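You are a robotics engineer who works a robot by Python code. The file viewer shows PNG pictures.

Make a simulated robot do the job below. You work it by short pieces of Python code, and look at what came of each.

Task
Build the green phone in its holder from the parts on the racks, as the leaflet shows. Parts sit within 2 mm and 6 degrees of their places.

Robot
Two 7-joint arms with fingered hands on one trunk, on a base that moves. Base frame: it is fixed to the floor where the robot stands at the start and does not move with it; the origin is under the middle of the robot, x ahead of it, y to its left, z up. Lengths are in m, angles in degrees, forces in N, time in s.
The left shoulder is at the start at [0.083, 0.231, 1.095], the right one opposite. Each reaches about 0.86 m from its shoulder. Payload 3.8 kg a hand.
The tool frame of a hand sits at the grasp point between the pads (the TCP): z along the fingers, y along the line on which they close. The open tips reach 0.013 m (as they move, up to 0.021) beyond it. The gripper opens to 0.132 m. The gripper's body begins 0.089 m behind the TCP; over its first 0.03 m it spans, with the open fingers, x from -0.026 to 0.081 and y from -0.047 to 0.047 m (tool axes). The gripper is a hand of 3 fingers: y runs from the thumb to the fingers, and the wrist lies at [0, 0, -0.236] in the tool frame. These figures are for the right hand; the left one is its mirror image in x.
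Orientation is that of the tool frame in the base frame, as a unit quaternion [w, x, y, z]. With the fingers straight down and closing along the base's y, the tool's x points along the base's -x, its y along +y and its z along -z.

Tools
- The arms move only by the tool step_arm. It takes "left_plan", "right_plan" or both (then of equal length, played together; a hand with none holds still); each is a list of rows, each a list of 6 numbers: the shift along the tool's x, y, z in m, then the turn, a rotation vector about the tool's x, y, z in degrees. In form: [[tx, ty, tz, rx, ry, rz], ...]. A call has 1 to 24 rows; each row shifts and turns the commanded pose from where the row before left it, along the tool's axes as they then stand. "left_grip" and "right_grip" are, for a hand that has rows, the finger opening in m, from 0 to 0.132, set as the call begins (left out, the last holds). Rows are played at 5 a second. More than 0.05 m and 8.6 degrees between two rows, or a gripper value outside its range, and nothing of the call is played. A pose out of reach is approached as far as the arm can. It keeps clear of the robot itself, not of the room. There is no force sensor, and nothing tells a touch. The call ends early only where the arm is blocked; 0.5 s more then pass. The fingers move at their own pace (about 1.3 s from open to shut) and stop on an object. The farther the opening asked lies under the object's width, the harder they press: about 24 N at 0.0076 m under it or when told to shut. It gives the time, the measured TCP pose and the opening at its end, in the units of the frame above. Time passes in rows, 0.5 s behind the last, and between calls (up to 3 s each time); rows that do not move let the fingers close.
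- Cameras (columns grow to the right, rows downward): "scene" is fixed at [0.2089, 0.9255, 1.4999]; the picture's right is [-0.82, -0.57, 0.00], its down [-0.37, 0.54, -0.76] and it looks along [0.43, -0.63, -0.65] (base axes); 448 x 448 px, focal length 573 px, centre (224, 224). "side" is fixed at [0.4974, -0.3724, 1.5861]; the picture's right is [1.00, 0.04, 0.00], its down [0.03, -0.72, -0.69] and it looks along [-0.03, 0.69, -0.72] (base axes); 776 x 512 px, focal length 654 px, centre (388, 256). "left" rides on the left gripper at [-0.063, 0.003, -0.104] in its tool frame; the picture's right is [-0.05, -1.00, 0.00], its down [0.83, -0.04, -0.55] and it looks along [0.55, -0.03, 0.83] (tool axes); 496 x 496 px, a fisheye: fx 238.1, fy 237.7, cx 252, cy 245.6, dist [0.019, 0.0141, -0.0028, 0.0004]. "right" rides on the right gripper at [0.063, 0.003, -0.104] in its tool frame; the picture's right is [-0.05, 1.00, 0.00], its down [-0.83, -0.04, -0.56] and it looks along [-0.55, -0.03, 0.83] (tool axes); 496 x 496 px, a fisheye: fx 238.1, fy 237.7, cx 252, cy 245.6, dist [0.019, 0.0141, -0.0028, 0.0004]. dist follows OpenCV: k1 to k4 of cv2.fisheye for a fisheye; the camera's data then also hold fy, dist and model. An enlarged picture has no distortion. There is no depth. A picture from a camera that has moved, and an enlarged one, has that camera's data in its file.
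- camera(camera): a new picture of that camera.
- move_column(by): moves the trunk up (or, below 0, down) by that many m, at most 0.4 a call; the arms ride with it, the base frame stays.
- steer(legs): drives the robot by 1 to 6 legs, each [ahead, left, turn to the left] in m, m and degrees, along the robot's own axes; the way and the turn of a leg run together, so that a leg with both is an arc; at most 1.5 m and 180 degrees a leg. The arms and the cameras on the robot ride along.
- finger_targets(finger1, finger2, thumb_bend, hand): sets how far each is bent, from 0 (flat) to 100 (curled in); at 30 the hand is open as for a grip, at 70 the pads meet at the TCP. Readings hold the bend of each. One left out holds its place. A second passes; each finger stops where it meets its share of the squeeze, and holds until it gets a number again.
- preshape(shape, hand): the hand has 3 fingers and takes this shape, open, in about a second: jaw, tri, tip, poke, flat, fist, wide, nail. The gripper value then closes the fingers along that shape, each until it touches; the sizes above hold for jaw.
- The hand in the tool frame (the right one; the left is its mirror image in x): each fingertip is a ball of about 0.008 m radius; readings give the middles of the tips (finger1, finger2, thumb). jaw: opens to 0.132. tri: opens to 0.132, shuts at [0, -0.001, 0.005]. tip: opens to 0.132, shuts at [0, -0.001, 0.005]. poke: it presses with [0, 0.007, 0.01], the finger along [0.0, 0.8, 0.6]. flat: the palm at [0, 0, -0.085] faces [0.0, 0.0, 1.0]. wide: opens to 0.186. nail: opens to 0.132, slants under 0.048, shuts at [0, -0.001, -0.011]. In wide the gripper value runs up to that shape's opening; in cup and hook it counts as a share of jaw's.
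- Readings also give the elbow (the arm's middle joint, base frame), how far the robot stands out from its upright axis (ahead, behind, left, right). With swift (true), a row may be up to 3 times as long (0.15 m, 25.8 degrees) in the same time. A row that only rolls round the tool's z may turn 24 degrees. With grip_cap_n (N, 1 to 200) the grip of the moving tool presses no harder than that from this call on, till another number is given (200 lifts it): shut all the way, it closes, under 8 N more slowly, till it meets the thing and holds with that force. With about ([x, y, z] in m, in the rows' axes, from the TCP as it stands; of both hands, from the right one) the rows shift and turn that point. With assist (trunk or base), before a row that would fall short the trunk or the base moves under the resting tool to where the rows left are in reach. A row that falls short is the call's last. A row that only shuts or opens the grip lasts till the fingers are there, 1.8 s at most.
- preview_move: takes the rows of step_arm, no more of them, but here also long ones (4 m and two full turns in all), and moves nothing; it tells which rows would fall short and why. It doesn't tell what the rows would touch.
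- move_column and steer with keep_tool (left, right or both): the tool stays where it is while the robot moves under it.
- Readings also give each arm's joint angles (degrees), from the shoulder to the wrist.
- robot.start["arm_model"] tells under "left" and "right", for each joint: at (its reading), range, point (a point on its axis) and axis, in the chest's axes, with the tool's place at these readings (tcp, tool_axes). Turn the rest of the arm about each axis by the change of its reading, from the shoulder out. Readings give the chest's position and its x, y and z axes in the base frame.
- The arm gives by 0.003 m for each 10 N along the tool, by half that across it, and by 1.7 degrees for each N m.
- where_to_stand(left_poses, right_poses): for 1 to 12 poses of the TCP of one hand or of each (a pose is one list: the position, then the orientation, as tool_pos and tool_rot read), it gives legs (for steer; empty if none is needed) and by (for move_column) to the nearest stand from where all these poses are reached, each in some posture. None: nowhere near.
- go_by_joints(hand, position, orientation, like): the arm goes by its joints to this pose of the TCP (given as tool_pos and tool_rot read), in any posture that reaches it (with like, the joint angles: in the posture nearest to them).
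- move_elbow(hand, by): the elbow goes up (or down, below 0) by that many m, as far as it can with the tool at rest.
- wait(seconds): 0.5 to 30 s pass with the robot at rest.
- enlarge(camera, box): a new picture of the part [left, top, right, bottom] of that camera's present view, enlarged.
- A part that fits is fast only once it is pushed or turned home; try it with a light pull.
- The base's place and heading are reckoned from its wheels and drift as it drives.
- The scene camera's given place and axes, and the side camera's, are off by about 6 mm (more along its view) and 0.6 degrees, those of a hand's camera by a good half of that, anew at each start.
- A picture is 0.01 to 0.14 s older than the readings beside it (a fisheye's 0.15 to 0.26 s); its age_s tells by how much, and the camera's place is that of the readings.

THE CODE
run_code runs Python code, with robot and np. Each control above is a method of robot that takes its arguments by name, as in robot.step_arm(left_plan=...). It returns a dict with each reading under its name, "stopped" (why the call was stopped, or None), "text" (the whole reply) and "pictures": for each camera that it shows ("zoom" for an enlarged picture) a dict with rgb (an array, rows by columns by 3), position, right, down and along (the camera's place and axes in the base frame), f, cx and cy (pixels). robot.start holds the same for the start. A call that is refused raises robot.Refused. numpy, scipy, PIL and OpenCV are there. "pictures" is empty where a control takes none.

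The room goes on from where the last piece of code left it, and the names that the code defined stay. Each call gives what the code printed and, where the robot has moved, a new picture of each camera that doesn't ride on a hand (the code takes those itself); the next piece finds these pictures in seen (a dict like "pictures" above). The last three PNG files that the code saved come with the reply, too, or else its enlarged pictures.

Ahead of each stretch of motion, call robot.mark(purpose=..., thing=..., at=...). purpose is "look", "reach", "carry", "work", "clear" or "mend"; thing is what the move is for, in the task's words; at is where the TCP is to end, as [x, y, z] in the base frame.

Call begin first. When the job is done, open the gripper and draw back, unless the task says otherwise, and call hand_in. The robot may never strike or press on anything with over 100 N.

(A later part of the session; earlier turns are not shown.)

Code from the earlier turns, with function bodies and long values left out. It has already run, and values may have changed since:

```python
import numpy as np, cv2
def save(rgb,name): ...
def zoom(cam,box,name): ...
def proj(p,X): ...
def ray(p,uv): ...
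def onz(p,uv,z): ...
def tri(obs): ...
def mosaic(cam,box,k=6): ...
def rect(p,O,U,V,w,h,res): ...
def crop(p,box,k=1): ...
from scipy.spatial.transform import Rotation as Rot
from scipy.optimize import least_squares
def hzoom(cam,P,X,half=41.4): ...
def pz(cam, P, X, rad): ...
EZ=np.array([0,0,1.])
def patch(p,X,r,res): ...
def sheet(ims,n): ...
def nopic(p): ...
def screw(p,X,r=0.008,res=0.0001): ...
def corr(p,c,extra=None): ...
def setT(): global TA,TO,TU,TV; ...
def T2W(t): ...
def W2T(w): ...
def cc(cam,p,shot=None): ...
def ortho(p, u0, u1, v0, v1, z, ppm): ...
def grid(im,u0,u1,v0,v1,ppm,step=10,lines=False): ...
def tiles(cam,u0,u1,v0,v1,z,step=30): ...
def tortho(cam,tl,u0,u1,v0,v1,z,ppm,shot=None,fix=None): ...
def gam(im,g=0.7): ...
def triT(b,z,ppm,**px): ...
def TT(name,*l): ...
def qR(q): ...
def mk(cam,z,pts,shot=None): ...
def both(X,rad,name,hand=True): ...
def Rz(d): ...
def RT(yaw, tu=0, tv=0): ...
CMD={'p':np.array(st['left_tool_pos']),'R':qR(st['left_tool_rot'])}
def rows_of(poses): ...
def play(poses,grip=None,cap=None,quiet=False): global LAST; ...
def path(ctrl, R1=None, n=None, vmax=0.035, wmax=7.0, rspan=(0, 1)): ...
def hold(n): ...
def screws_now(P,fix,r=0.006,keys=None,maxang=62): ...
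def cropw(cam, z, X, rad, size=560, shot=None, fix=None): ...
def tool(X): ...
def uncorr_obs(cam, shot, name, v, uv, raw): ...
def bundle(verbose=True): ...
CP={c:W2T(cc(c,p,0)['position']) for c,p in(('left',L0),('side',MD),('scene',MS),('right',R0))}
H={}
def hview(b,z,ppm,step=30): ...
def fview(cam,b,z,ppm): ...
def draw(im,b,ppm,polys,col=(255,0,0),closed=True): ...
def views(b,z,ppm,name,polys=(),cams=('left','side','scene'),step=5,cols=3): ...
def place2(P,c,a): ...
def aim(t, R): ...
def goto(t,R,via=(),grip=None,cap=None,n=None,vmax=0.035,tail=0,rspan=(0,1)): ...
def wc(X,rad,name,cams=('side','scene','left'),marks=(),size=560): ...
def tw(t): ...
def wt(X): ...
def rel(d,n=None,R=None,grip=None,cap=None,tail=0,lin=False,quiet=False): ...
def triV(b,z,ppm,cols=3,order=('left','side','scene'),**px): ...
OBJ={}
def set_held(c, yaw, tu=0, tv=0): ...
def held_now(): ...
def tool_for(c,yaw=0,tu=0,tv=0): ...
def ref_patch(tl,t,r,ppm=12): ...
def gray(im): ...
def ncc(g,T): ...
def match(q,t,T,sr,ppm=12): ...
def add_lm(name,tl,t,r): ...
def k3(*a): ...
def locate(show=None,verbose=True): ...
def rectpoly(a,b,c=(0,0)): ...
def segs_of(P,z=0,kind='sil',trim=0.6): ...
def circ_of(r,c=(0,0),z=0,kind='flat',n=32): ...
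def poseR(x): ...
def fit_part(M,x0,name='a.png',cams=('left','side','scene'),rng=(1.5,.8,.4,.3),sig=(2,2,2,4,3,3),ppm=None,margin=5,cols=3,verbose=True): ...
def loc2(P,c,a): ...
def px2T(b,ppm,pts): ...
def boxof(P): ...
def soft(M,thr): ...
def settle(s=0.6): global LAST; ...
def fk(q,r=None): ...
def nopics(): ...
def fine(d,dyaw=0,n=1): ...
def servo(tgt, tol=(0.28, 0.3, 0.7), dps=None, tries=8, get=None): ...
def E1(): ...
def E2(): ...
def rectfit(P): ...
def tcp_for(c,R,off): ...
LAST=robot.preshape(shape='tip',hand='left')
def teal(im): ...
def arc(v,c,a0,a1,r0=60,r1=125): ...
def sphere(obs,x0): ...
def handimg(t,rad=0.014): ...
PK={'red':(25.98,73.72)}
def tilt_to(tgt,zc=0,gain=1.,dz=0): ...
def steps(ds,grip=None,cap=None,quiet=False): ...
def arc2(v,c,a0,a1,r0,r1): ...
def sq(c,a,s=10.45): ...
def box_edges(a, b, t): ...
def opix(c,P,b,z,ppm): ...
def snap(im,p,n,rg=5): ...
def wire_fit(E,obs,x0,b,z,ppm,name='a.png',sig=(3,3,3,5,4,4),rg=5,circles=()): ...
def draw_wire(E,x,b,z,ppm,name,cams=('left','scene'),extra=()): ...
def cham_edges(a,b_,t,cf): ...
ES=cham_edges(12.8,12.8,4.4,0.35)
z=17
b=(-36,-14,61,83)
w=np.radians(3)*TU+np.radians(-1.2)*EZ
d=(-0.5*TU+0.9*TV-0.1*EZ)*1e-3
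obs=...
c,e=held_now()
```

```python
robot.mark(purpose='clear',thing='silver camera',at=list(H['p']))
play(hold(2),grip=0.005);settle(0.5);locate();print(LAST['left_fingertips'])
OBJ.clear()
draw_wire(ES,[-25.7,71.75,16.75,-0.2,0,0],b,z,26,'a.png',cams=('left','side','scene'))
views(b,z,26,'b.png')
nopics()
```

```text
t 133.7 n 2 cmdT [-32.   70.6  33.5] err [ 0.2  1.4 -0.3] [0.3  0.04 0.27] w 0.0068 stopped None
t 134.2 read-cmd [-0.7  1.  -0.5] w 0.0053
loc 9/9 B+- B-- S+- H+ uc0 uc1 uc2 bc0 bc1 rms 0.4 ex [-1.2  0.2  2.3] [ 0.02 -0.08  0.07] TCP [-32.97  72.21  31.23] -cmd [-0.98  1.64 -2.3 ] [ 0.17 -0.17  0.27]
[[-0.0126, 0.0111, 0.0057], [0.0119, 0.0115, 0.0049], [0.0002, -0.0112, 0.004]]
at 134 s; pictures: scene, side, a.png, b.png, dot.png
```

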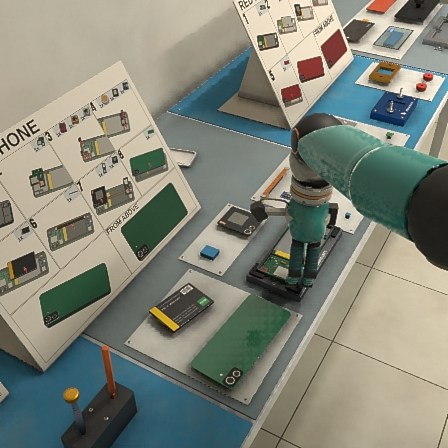

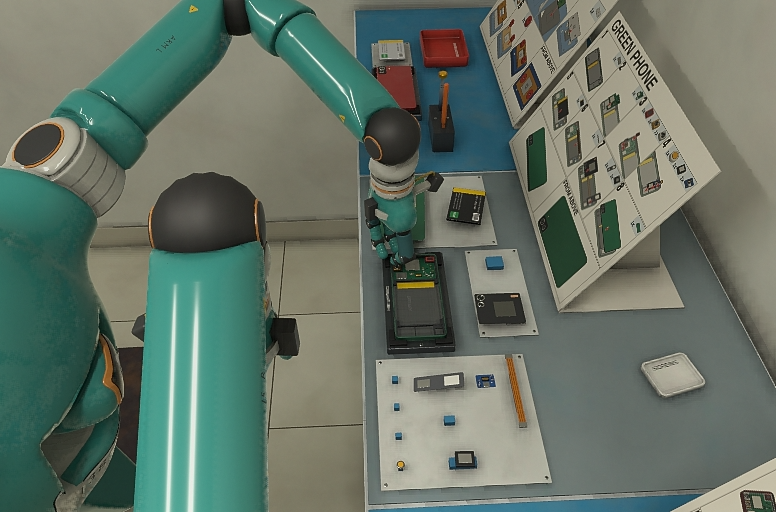

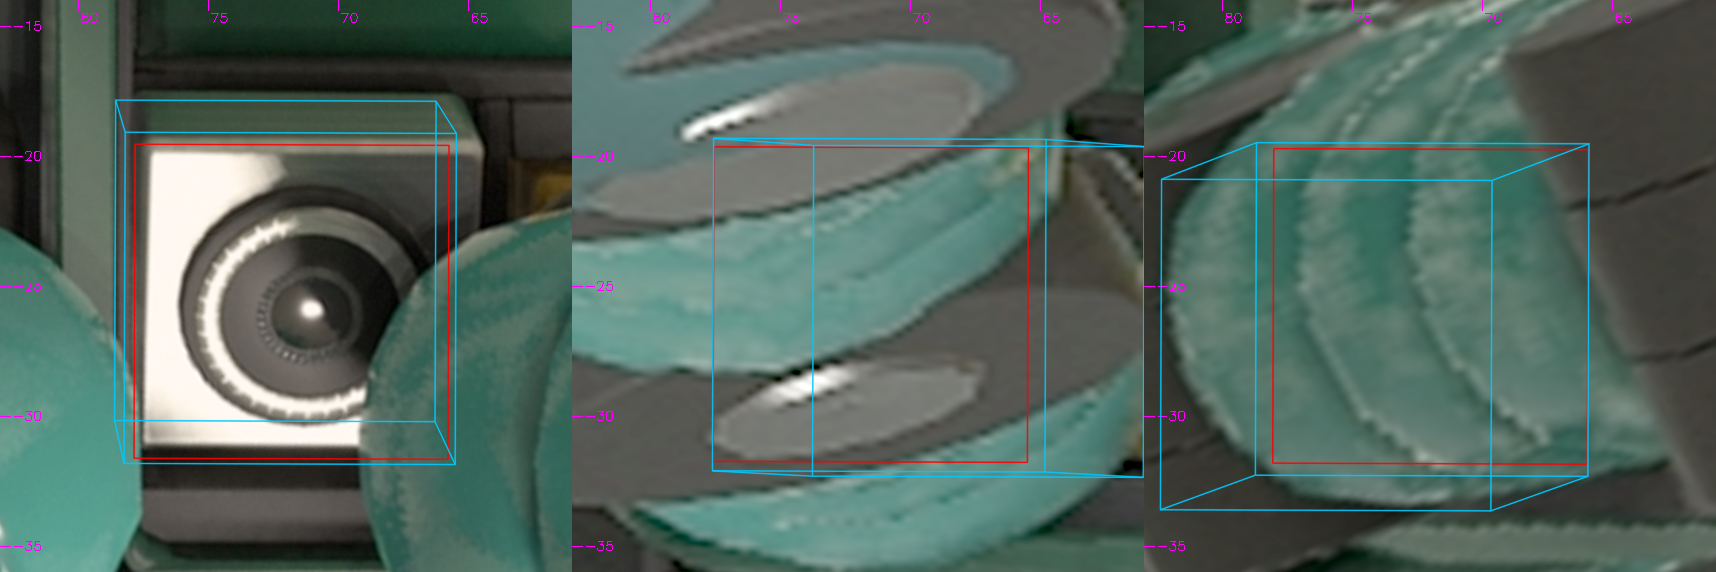

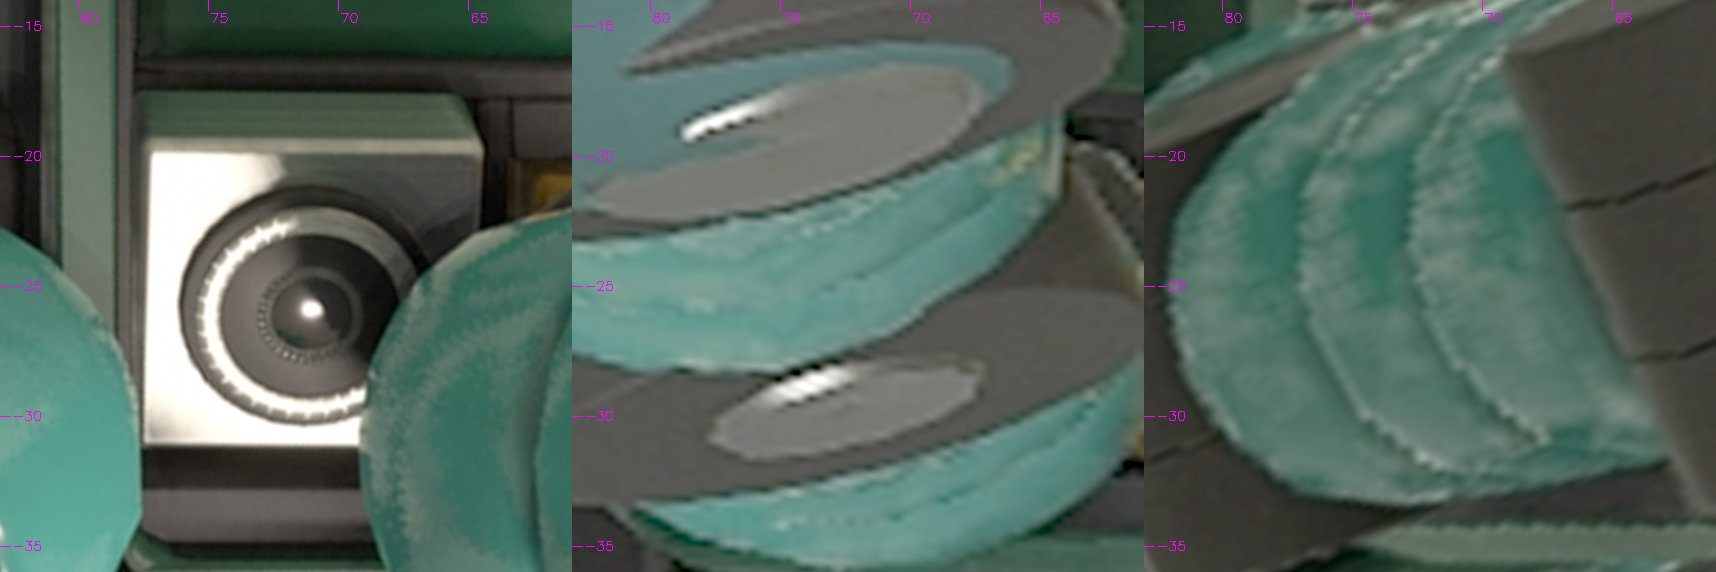

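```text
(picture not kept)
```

```python
obs={'left':[('b+u',(160,91)),('b+u',(300,92)),('b+u',(450,94)),('s+u',(170,137)),('s+u',(450,141)),('t+u',(170,152)),('t+u',(450,156)),('s-v',(482,175)),('s-v',(480,215)),('s-u',(170,447)),('s-u',(340,449)),('t+v',(150,200)),('t+v',(145,400))]}
for zz in (17.3,17.9):
    xs=wire_fit(ES,obs,[-25.3,71,zz,0,0,-8],b,z,26,name='a.png' if zz==17.9 else None,rg=3,sig=(1,1,.1,3,2,8),circles=[(4.9,0.0),(4.2,1.0)])
    P=np.array([[6.4,6.4,-4.4],[6.4,-6.4,-4.4],[-6.4,-6.4,-4.4],[-6.4,6.4,-4.4]])@poseR(xs).T+xs[:3];print(P.round(2).tolist())
print(CP['left'])
o=wc(T2W([-25,71,17]),0.022,'b.png',cams=('side','scene','left'))
nopics()
```

```text
fit [-25.43  71.21  17.32  -0.46  -0.65  -9.58] sd [0.04 0.07 0.1  0.81 1.53 0.48] res [-1.5 -0.8 -0.7  0.2  1.1 -0.6  0.9  2.1  2.   0.5  0.7 -2.2 -2.1]
[[-18.32, 77.5, 13.98], [-18.45, 64.71, 14.11], [-31.07, 64.81, 11.98], [-30.94, 77.61, 11.85]]
fit [-25.23  71.31  17.9   -0.47  -0.88 -10.06] sd [0.04 0.05 0.1  0.72 1.38 0.51] res [-1.9 -1.2 -1.4 -0.   1.7 -0.3  0.8  1.5  1.4  0.9  0.9 -1.7 -1.3]
[[-18.09, 77.58, 14.6], [-18.22, 64.79, 14.78], [-30.83, 64.89, 12.54], [-30.69, 77.69, 12.37]]
[ 19.0305  89.463  137.2306]
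at 134 s; pictures: a.png, b.png, dot.png
```

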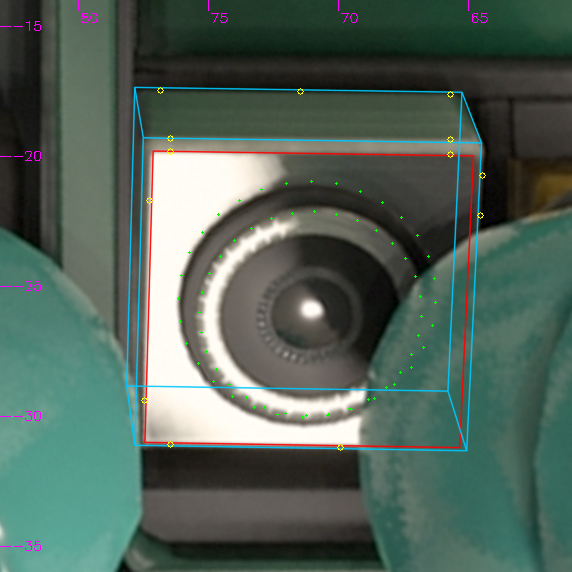

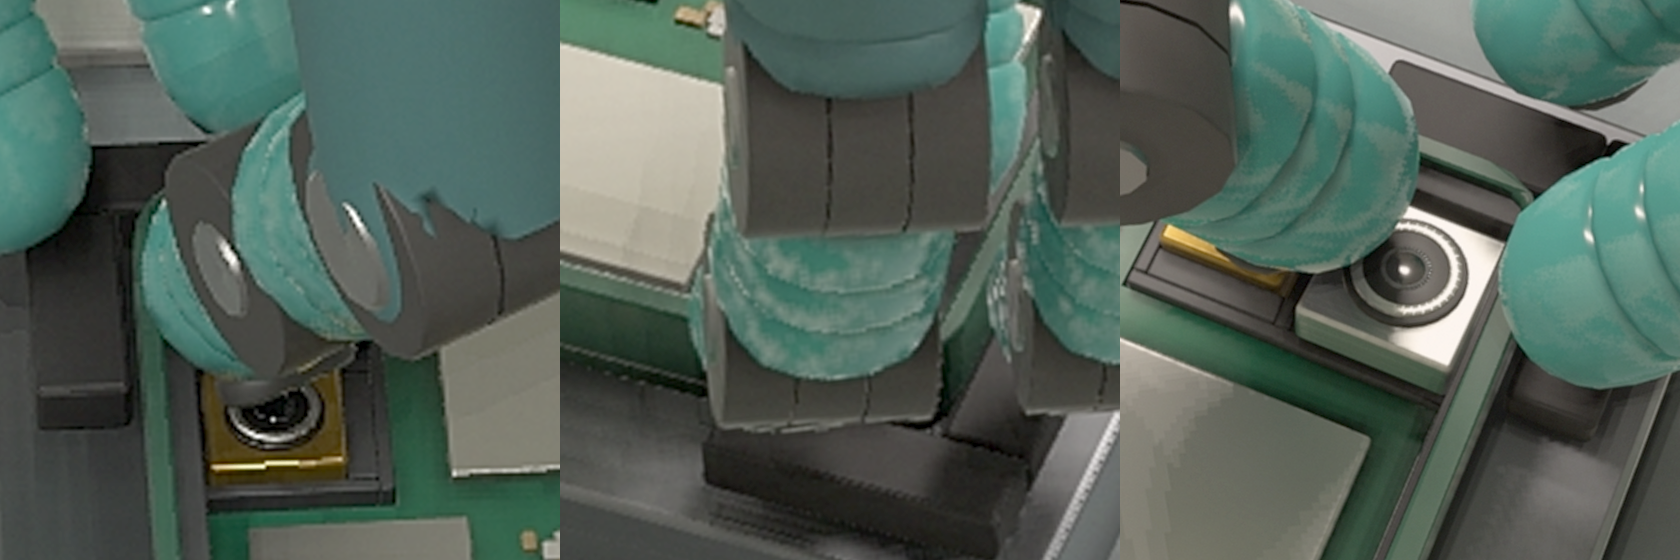

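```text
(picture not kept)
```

```python
H['dp']=np.array([-0.9,0.6,-1.7]);H['dr']=np.array([0.1,-0.1,0.1])
Rn=RT(25,2,0);tn=np.array([-17.8,84.3,32.1])
robot.mark(purpose='mend',thing='silver camera',at=list(T2W(tn)))
goto(tn,Rn,via=[(-33,72,47),(-16.5,84.3,47)],n=7)
settle(0.7);locate()
b=(-36,-4,58,86)
views(b,17.5,18,'b.png')
nopics()
```

```text
t 135.9 n 7 cmdT [-16.9  83.7  33.8] err [ 1.7 -0.3 -1.4] [0.14 0.16 0.23] w 0.0047 stopped None
t 136.6 read-cmd [ 1.6 -0.5 -1.3] w 0.0047
loc 6/6 M+- H+ uc0 uc1 uc2 bc1 rms 0.4 ex [-1.5  0.3  0.9] [ 0.02 -0.09  0.01] TCP [-17.94  84.45  30.13] -cmd [-1.04  0.75 -3.67] [0.24 0.   0.29]
at 137 s; pictures: scene, side, b.png, dot.png
```

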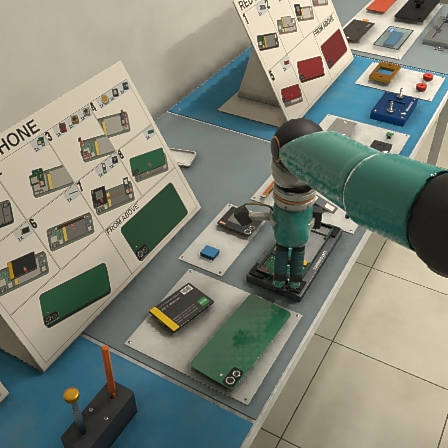

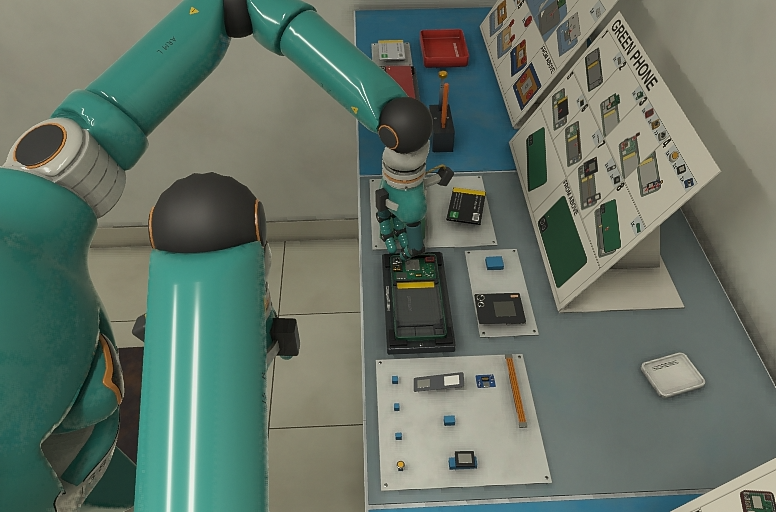

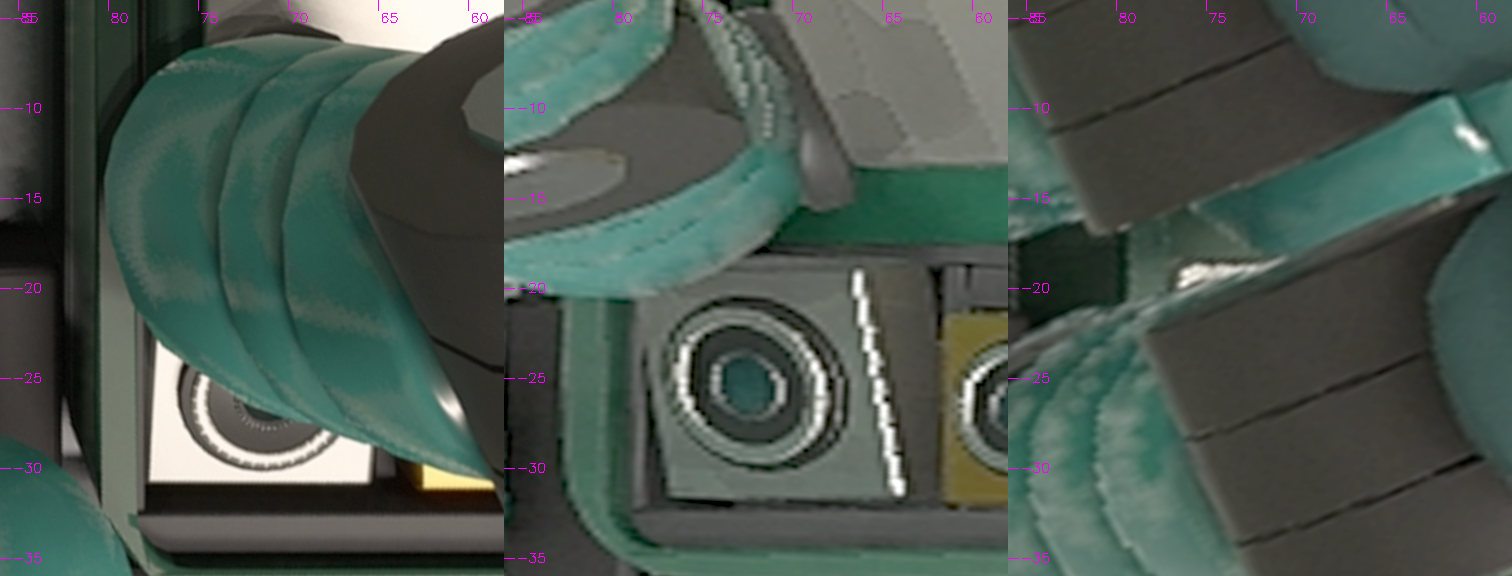

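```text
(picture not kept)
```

```python
steps([(-1.3,0,0.5),(-1.0,0,0.3),(-0.8,0,0),(-0.7,0,0)],quiet=True)
settle(0.7);locate()
views(b,16.75,18,'b.png')
nopics()
```

```text
t 138.3 read-cmd [1.8 1.4 0.4] w 0.0047
loc 6/6 M+- H+ uc0 uc1 uc2 bc1 rms 0.4 ex [-0.1 -0.6  1.6] [ 0.03 -0.09  0.06] TCP [-21.    85.35  32.06] -cmd [-0.3   1.65 -2.54] [ 0.24 -0.01  0.31]
at 138 s; pictures: scene, side, b.png, dot.png
```

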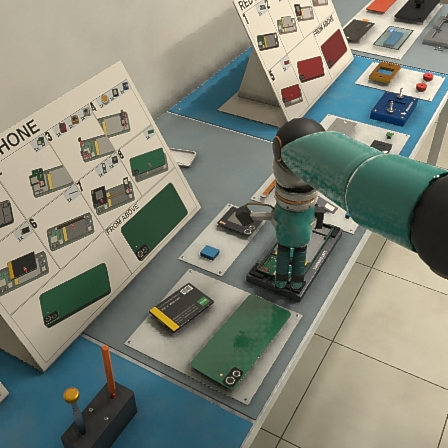

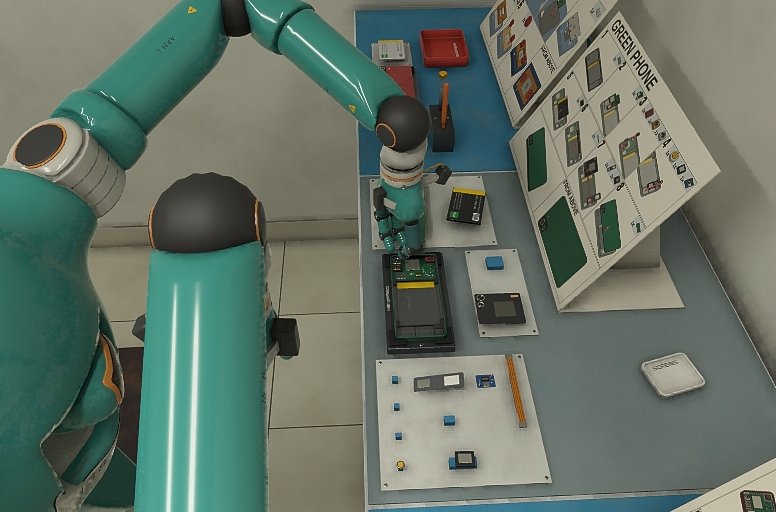

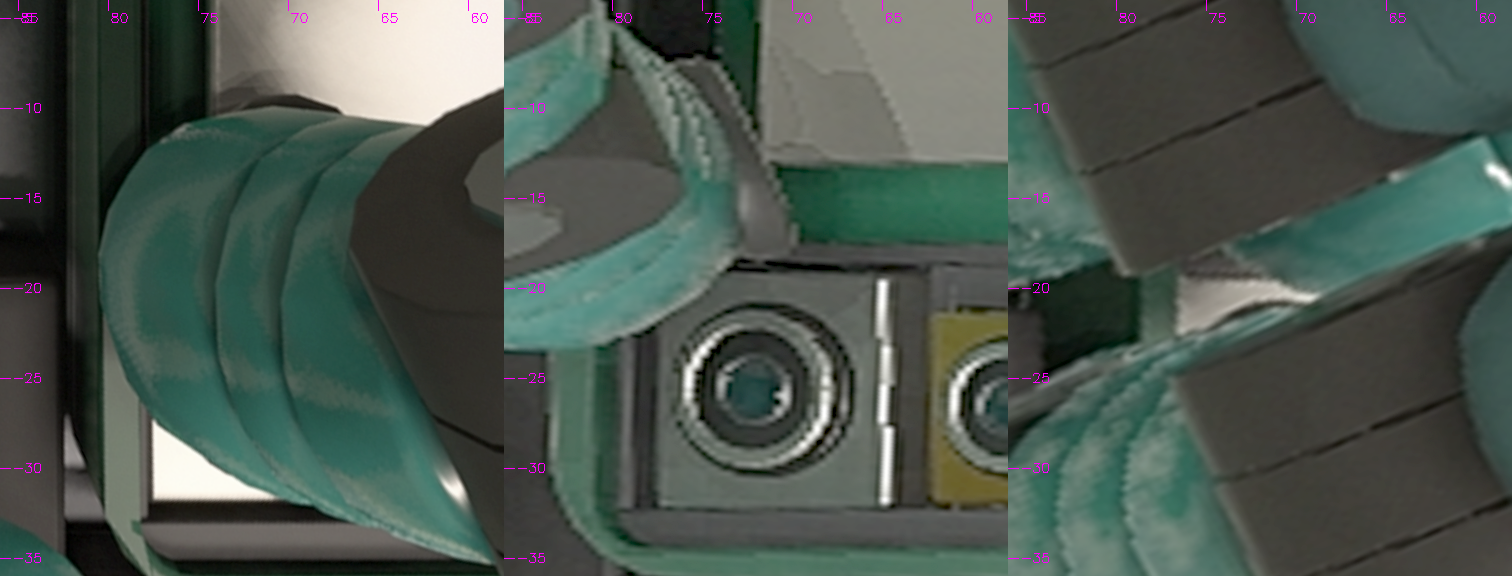

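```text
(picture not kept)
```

```python
bb=(-39,39,-86,-46)
ims=views(bb,14.7,13,'a.png',cams=('side','scene'),cols=2)
ims=views((-50,-30,-278,-258),11.5,24,'b.png',cams=('side','scene'),cols=2)
p=robot.enlarge(camera='side',box=[600,120,720,240])['pictures']['zoom'];save(p['rgb'],'c.png')
nopics()
```

```text
at 138 s; pictures: b.png, c.png, dot.png
```

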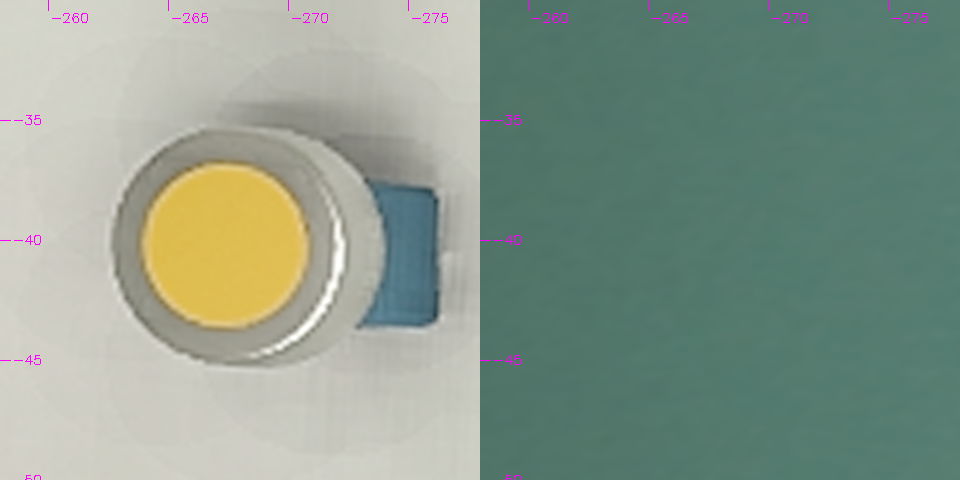

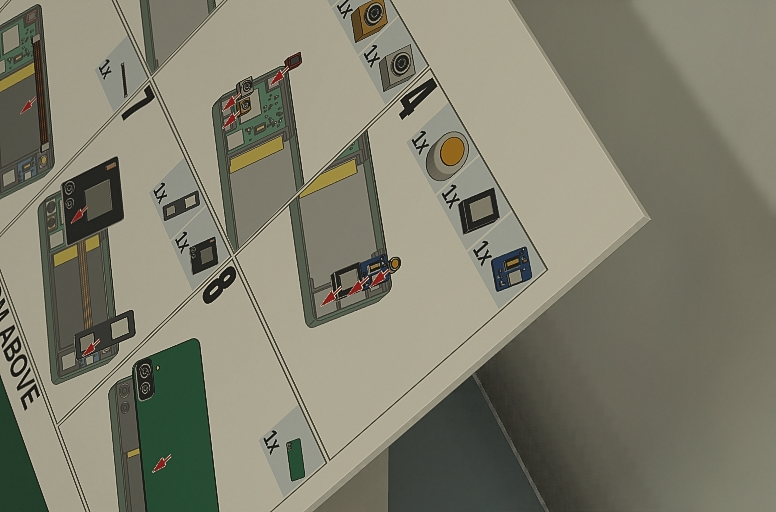

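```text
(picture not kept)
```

```python
ims=views((0,39,-86,-50),14.7,20,'a.png',cams=('side','scene','left'),cols=3)
ims=views((-39,0,-86,-50),14.7,20,'b.png',cams=('side','scene','left'),cols=3)
nopics()
```

```text
at 138 s; pictures: dot.png
```

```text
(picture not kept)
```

```python
ims=views((0,39,-86,-50),14.7,20,'a.png',cams=('side','scene'),cols=2)
ims=views((-39,0,-86,-50),14.7,20,'b.png',cams=('side','scene'),cols=2)
nopics()
```

```text
at 138 s; pictures: a.png, b.png, dot.png
```

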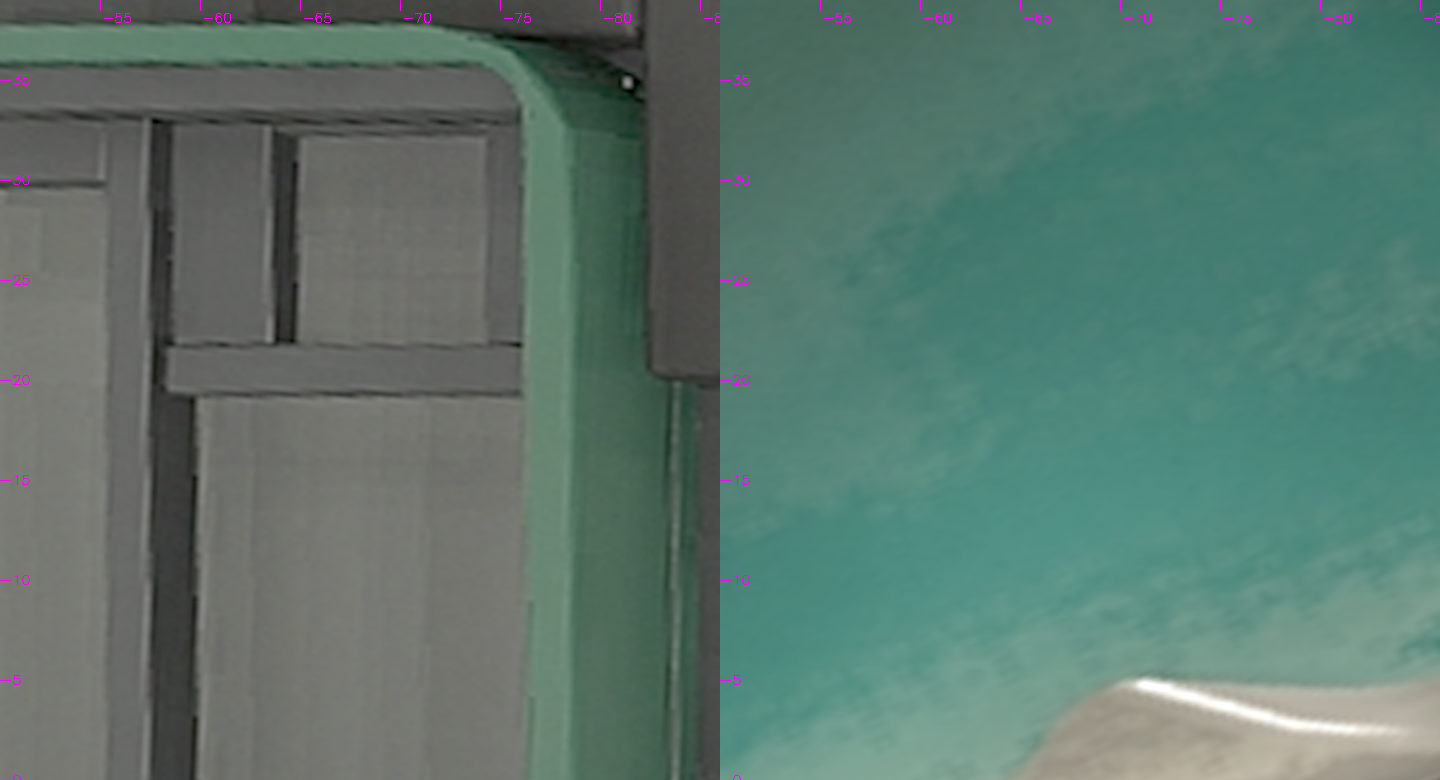

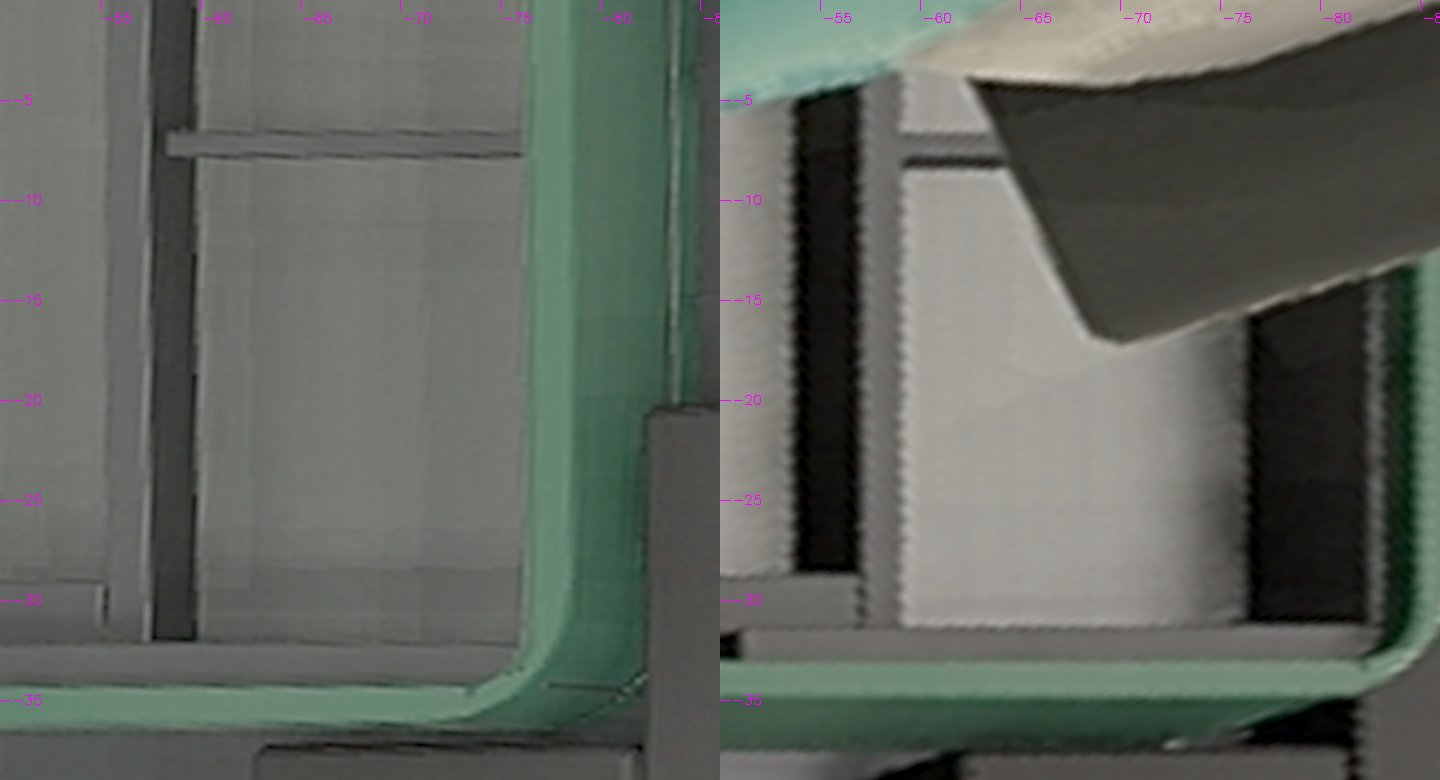

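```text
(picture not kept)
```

```python
PK['motor']=(27.1,-68.47)
H['dp']=np.array([-0.6,-0.3,-1.6]);H['dr']=np.array([-0.1,0.05,0.25])
cm=np.array([-40.2,-267.35,11.5])
Rm=RT(20);tm=tcp_for(cm,Rm,[-6.3,-2.5,11.3]);print(tm.round(2))
robot.mark(purpose='reach',thing='round motor',at=list(T2W(tm)))
goto(tm+[0,0,4],Rm,via=[(-20,85,72),(tm[0],tm[1]+20,75)],vmax=0.042)
settle(0.7);locate()
MMOT=np.r_[circ_of(3.45,kind='flat'),circ_of(4.95,z=-0.3,kind='sil')]
xm=fit_part(MMOT,[*cm,0,0,0],name='a.png',sig=(1,1,.3,.01,.3,.3),rng=(.8,.4,.3))
print('part in tool',wt(T2W(xm[:3])))
nopics()
```

```text
[ -46.98 -267.16   22.8 ]
t 141.4 n 14 cmdT [ -46.4 -266.9   28.4] err [ 1.  -1.8 -1.3] [ 0.06 -0.16  0.29] w 0.0047 stopped None
t 142.1 read-cmd [ 1.1 -1.4 -1.1] w 0.0047
loc 1/1 S+- rms 0.1 ex [0.5 0.5 1.8] [-0.03  0.05 -0.01] TCP [ -46.15 -269.74   26.79] -cmd [ 0.23 -2.89 -1.61] [-0.1  -0.37  0.41]
fit [ -40.18 -268.2    10.79    0.      3.58   -0.65] ['left 38/47', 'side 7/14', 'scene 11/17']
part in tool [-6.  -0.6 16.1]
at 142 s; pictures: scene, side, a.png, dot.png
```

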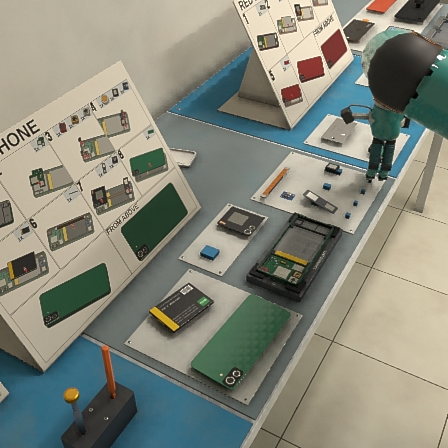

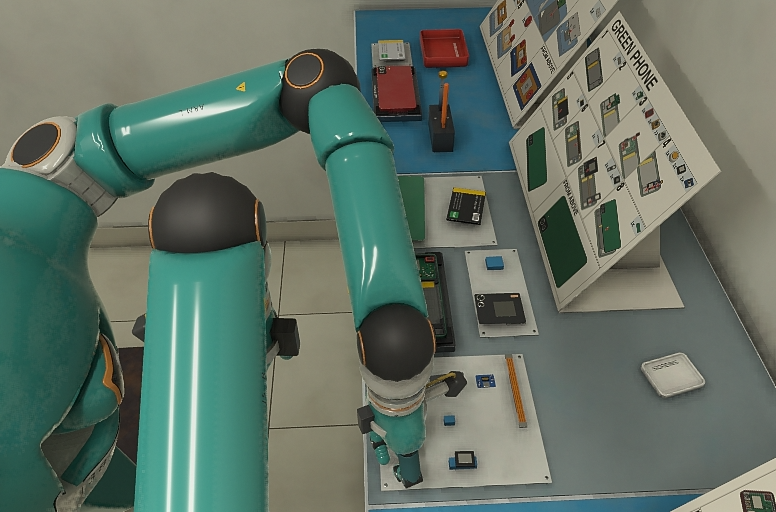

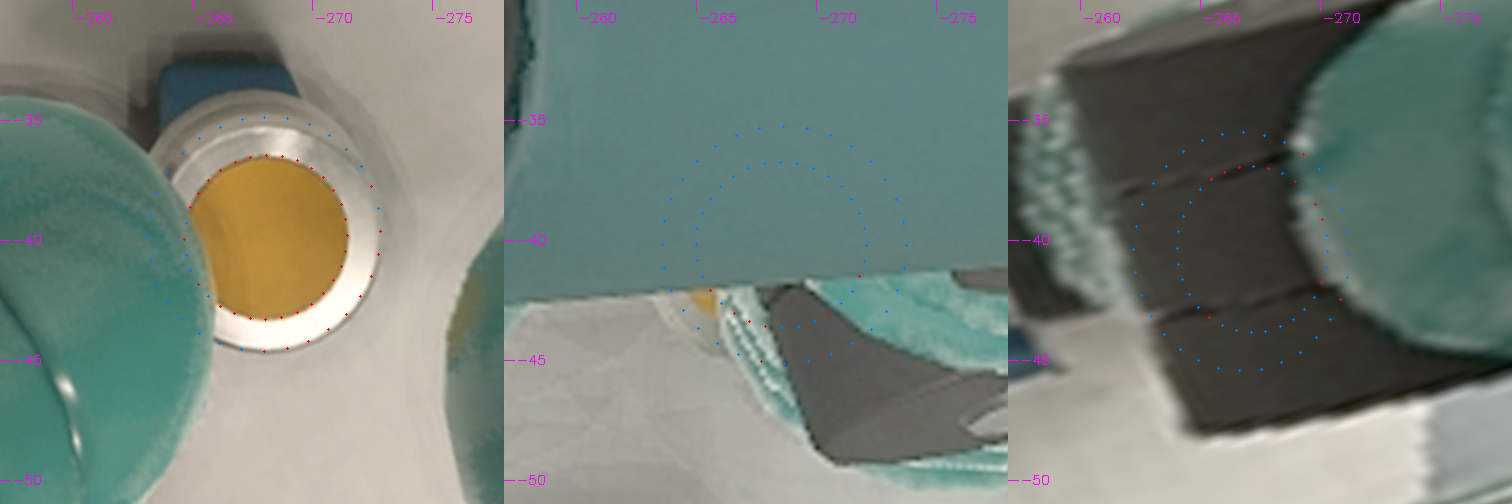

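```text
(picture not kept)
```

```python
rel((-0.5,1.6,-4.0),n=3)
settle(0.7);locate(show='b.png')
xm=fit_part(circ_of(3.45,kind='flat'),[*cm,0,0,0],name='a.png',cams=('left',),sig=(2,2,.01,.01,.01,.01),rng=(1.2,.6,.3),margin=7)
print('part in tool',wt(T2W(xm[:3])))
nopics()
```

```text
t 142.9 n 3 cmdT [ -46.9 -265.3   24.4] err [ 0.1 -0.4  1.3] [-0.03 -0.29  0.29] w 0.0047 stopped None
t 143.6 read-cmd [ 0.1 -0.4  1.3] w 0.0047
loc 1/1 S+- rms 0.1 ex [0.8 0.7 2.3] [-0.04  0.08 -0.02] TCP [ -47.4  -266.97   22.38] -cmd [-0.52 -1.71 -2.02] [-0.09 -0.15  0.37]
fit [ -40.07 -267.07   11.5     0.      0.     -0.  ] ['left 32/32']
part in tool [-6.8 -2.6 10.9]
at 144 s; pictures: scene, side, b.png, a.png, dot.png
```

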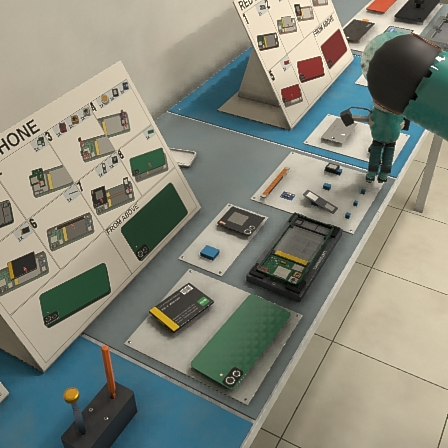

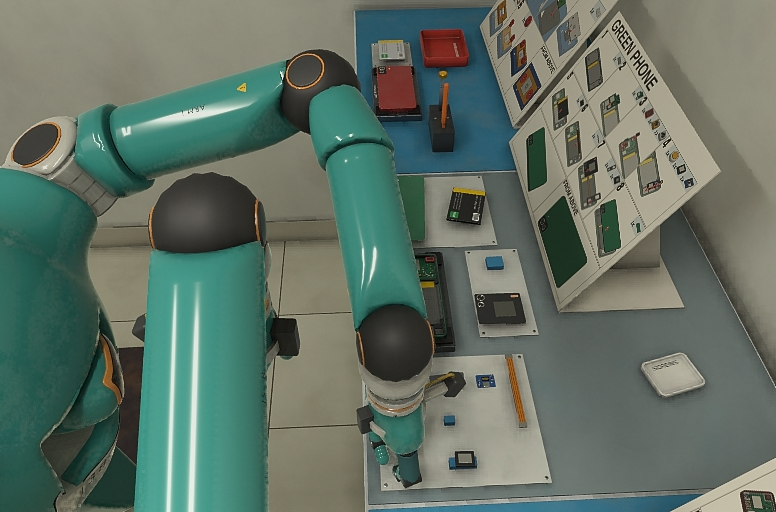

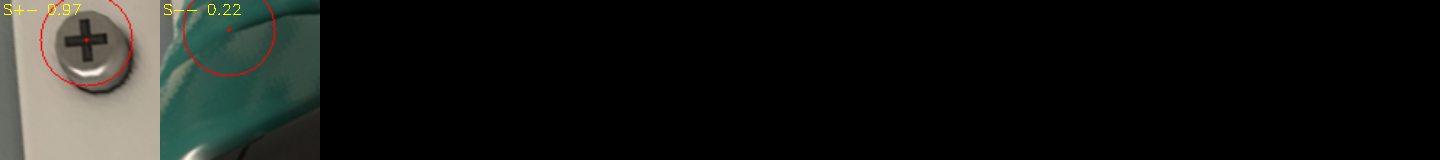

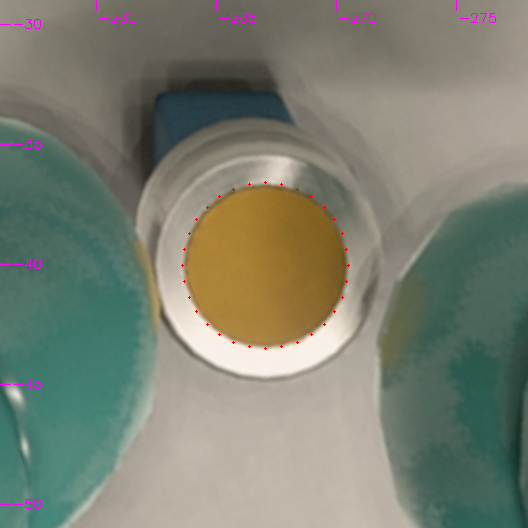

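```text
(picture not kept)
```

```python
play(hold(1),grip=0.0,cap=5);settle(0.5);locate()
print(LAST['left_fingertips'])
b=(-52,-28,-279,-255);z=11.5
ims=views(b,z,24,'a.png',polys=[circ_of(5,(-40.07,-267.07))[:,:2]],cams=('left','scene'),cols=2)
nopics()
```

```text
t 144.4 n 1 cmdT [ -46.9 -265.3   24.4] err [ 0.1 -0.5  1.5] [-0.05 -0.18  0.29] w 0.0 stopped None
t 144.9 read-cmd [ 0.1 -0.5  1.4] w 0.0
loc 1/1 S+- rms 0.2 ex [0.8 0.7 2.4] [-0.05  0.08 -0.02] TCP [ -47.42 -267.07   22.56] -cmd [-0.54 -1.82 -1.84] [-0.09 -0.16  0.37]
[[-0.0118, 0.0063, 0.0052], [0.0126, 0.0046, 0.004], [-0.0005, -0.0047, 0.0027]]
at 145 s; pictures: scene, side, a.png, dot.png
```

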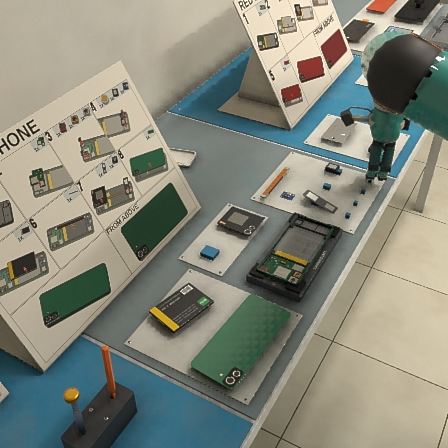

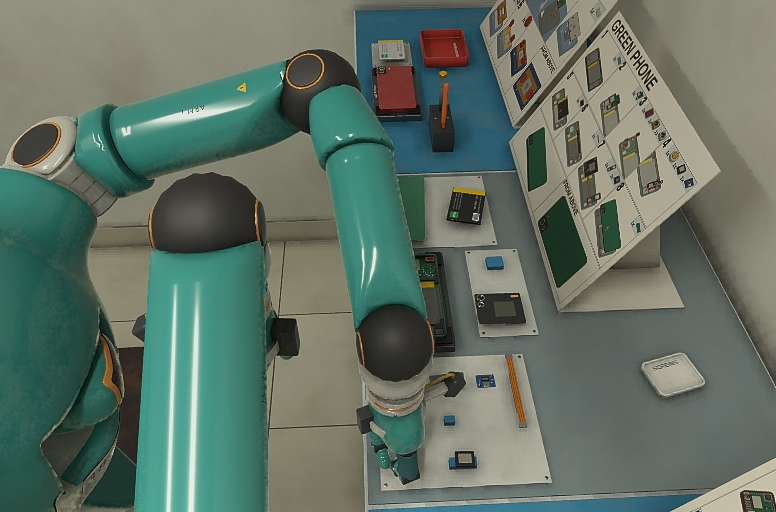

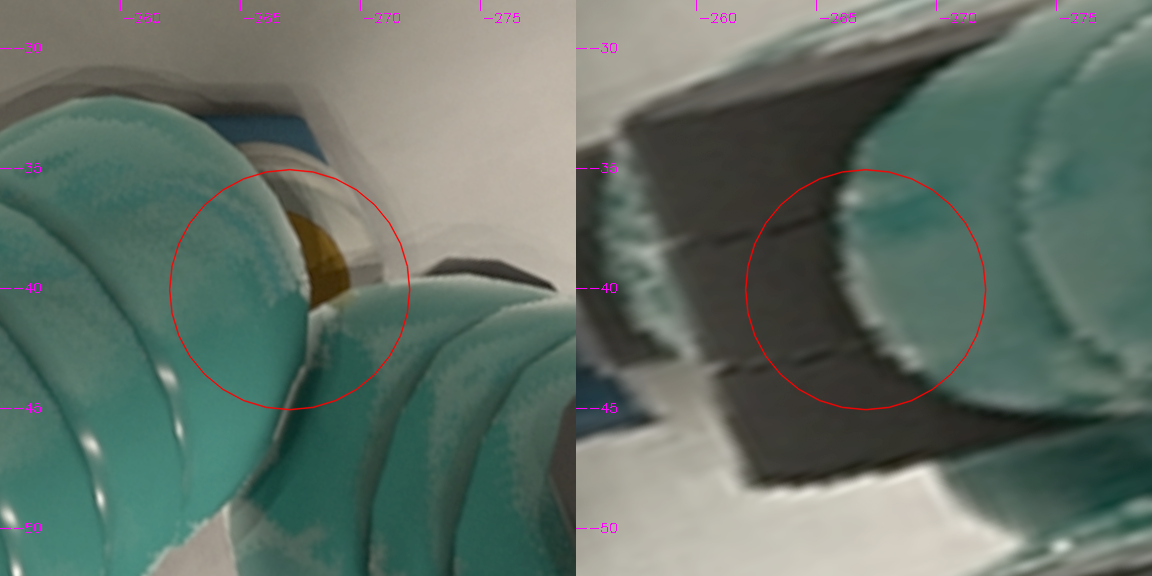

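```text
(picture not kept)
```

```python
robot.mark(purpose='carry',thing='round motor',at=list(T2W([21,-69,33])))
steps([(0,0,1.2),(0,0,2.0),(0,0,3.0)])
settle(0.6);locate();print(LAST['left_fingertips'])
X=W2T(tw([-6.4,-1.6,11.1]));print(X)
z=X[2]
ims=views(b,z,24,'a.png',polys=[circ_of(5,X[:2])[:,:2]],cams=('left','side','scene'),cols=3)
nopics()
```

```text
t 145.8 n 3 cmdT [ -46.9 -265.3   30.6] err [-0.2 -0.5  0.1] [-0.05 -0.18  0.29] w 0.0 stopped None
t 146.4 read-cmd [-0.1 -0.5  0.1] w 0.0
loc 2/2 S+- H- rms 0.1 ex [ 0.7 -0.5  2.1] [-0.04  0.06  0.04] TCP [ -47.77 -266.31   28.96] -cmd [-0.89 -1.05 -1.64] [-0.09 -0.28  0.39]
[[-0.0118, 0.0063, 0.0052], [0.0126, 0.0046, 0.004], [0.0004, -0.0044, 0.0032]]
[ -41.1446 -265.6043   17.8959]
at 146 s; pictures: scene, side, a.png, dot.png
```

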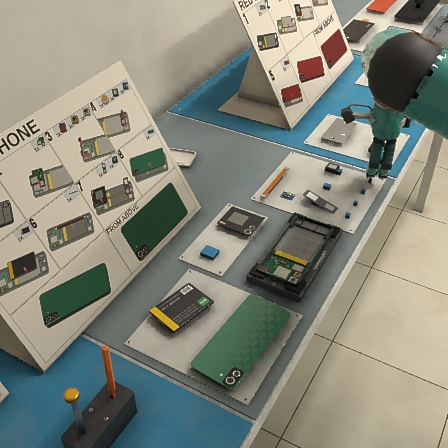

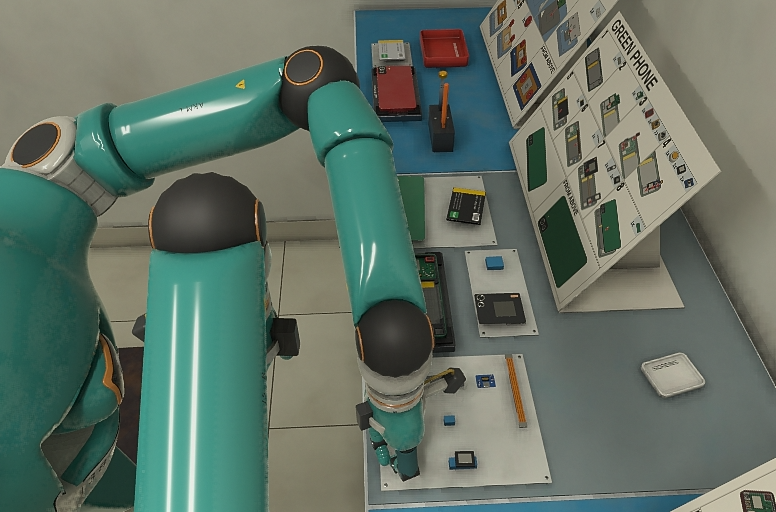

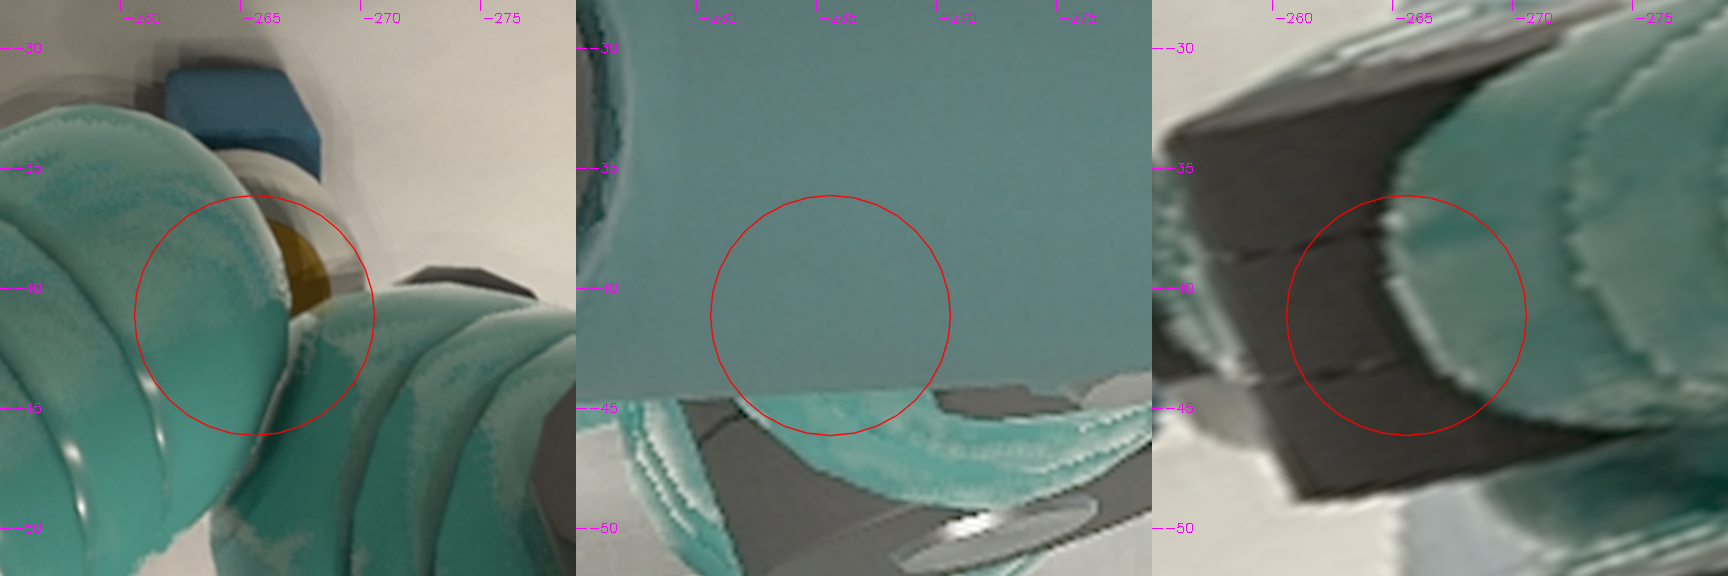

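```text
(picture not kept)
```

```python
def circ_fit(obs,x0,b,z,ppm,name='a.png',sig=(1,1,.3,1e-3,2,2),rg=4,show=()):
    cams=list(obs);IM={c:(hview(b,z,ppm) if c=='left' else fview(c,b,z,ppm)) for c in cams};x0=np.array(x0,float)
    def ci(c,r,cz,x,n=720): return opix(c,circ_of(r,z=cz,n=n)[:,:3]@poseR(x).T+x[:3],b,z,ppm)
    O=[]
    for c in cams:
        for (r,cz),pts in obs[c]:
            m=ci(c,r,cz,x0).mean(0)
            for p in pts:
                p=np.array(p,float);n=(p-m)/np.linalg.norm(p-m);O.append((c,r,cz,snap(IM[c],p,n,rg)))
    def res(x):
        o=[]
        for c,r,cz,p in O:
            q=ci(c,r,cz,x);m=q.mean(0);dq=q-m;an=np.arctan2(dq[:,1],dq[:,0]);a=np.arctan2(*(p-m)[::-1])
            o.append((np.linalg.norm(p-m)-np.interp(a,an,np.linalg.norm(dq,axis=1),period=2*np.pi))/ppm/(.06 if c=='left' else .1))
        return np.array(o)
    r=least_squares(lambda x:np.r_[res(x),(x-x0)/np.array(sig)],x0,loss='soft_l1',f_scale=1.5);x=r.x
    print('fit',x.round(2),'sd',np.sqrt(np.diag(np.linalg.inv(r.jac.T@r.jac))).round(2),'res',res(x).round(1))
    ims=[]
    for c in cams:
        im=grid(IM[c],*b,ppm,5)
        for r_,cz in set([k for k,_ in obs[c]])|set(show):
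            for p in ci(c,r_,cz,x,48):cv2.circle(im,(int(round(p[0])),int(round(p[1]))),1,(255,0,0),-1)
        for cc_,_,_,p in O:
            if cc_==c:cv2.circle(im,(int(round(p[0])),int(round(p[1]))),3,(255,255,0),1)
        ims.append(im)
    if name:save(sheet(ims,len(ims)),name)
    return x
obs={'left':[((3.42,0),[(285,224),(310,242),(325,270),(330,297)]),((4.95,-3.75),[(240,150),(280,158),(312,180)]),((4.95,-0.3),[(358,255),(364,280)])],
     'scene':[((4.95,-3.75),[(1180-1152,405),(1205-1152,430),(1240-1152,444)])]}
xm=circ_fit(obs,[-40.5,-265.3,17.9,0,0,0],b,z,24)
nopics()
```

```text
fit [ -40.56 -265.46   17.64   -0.     -0.35    0.35] sd [0.04 0.04 0.06 0.   1.54 1.25] res [ 0.2  0.1 -0.4 -0.6 -0.5 -0.1  0.8  0.9 -0.4 -0.4  0.2  0.6]
at 146 s; pictures: a.png, dot.png
```

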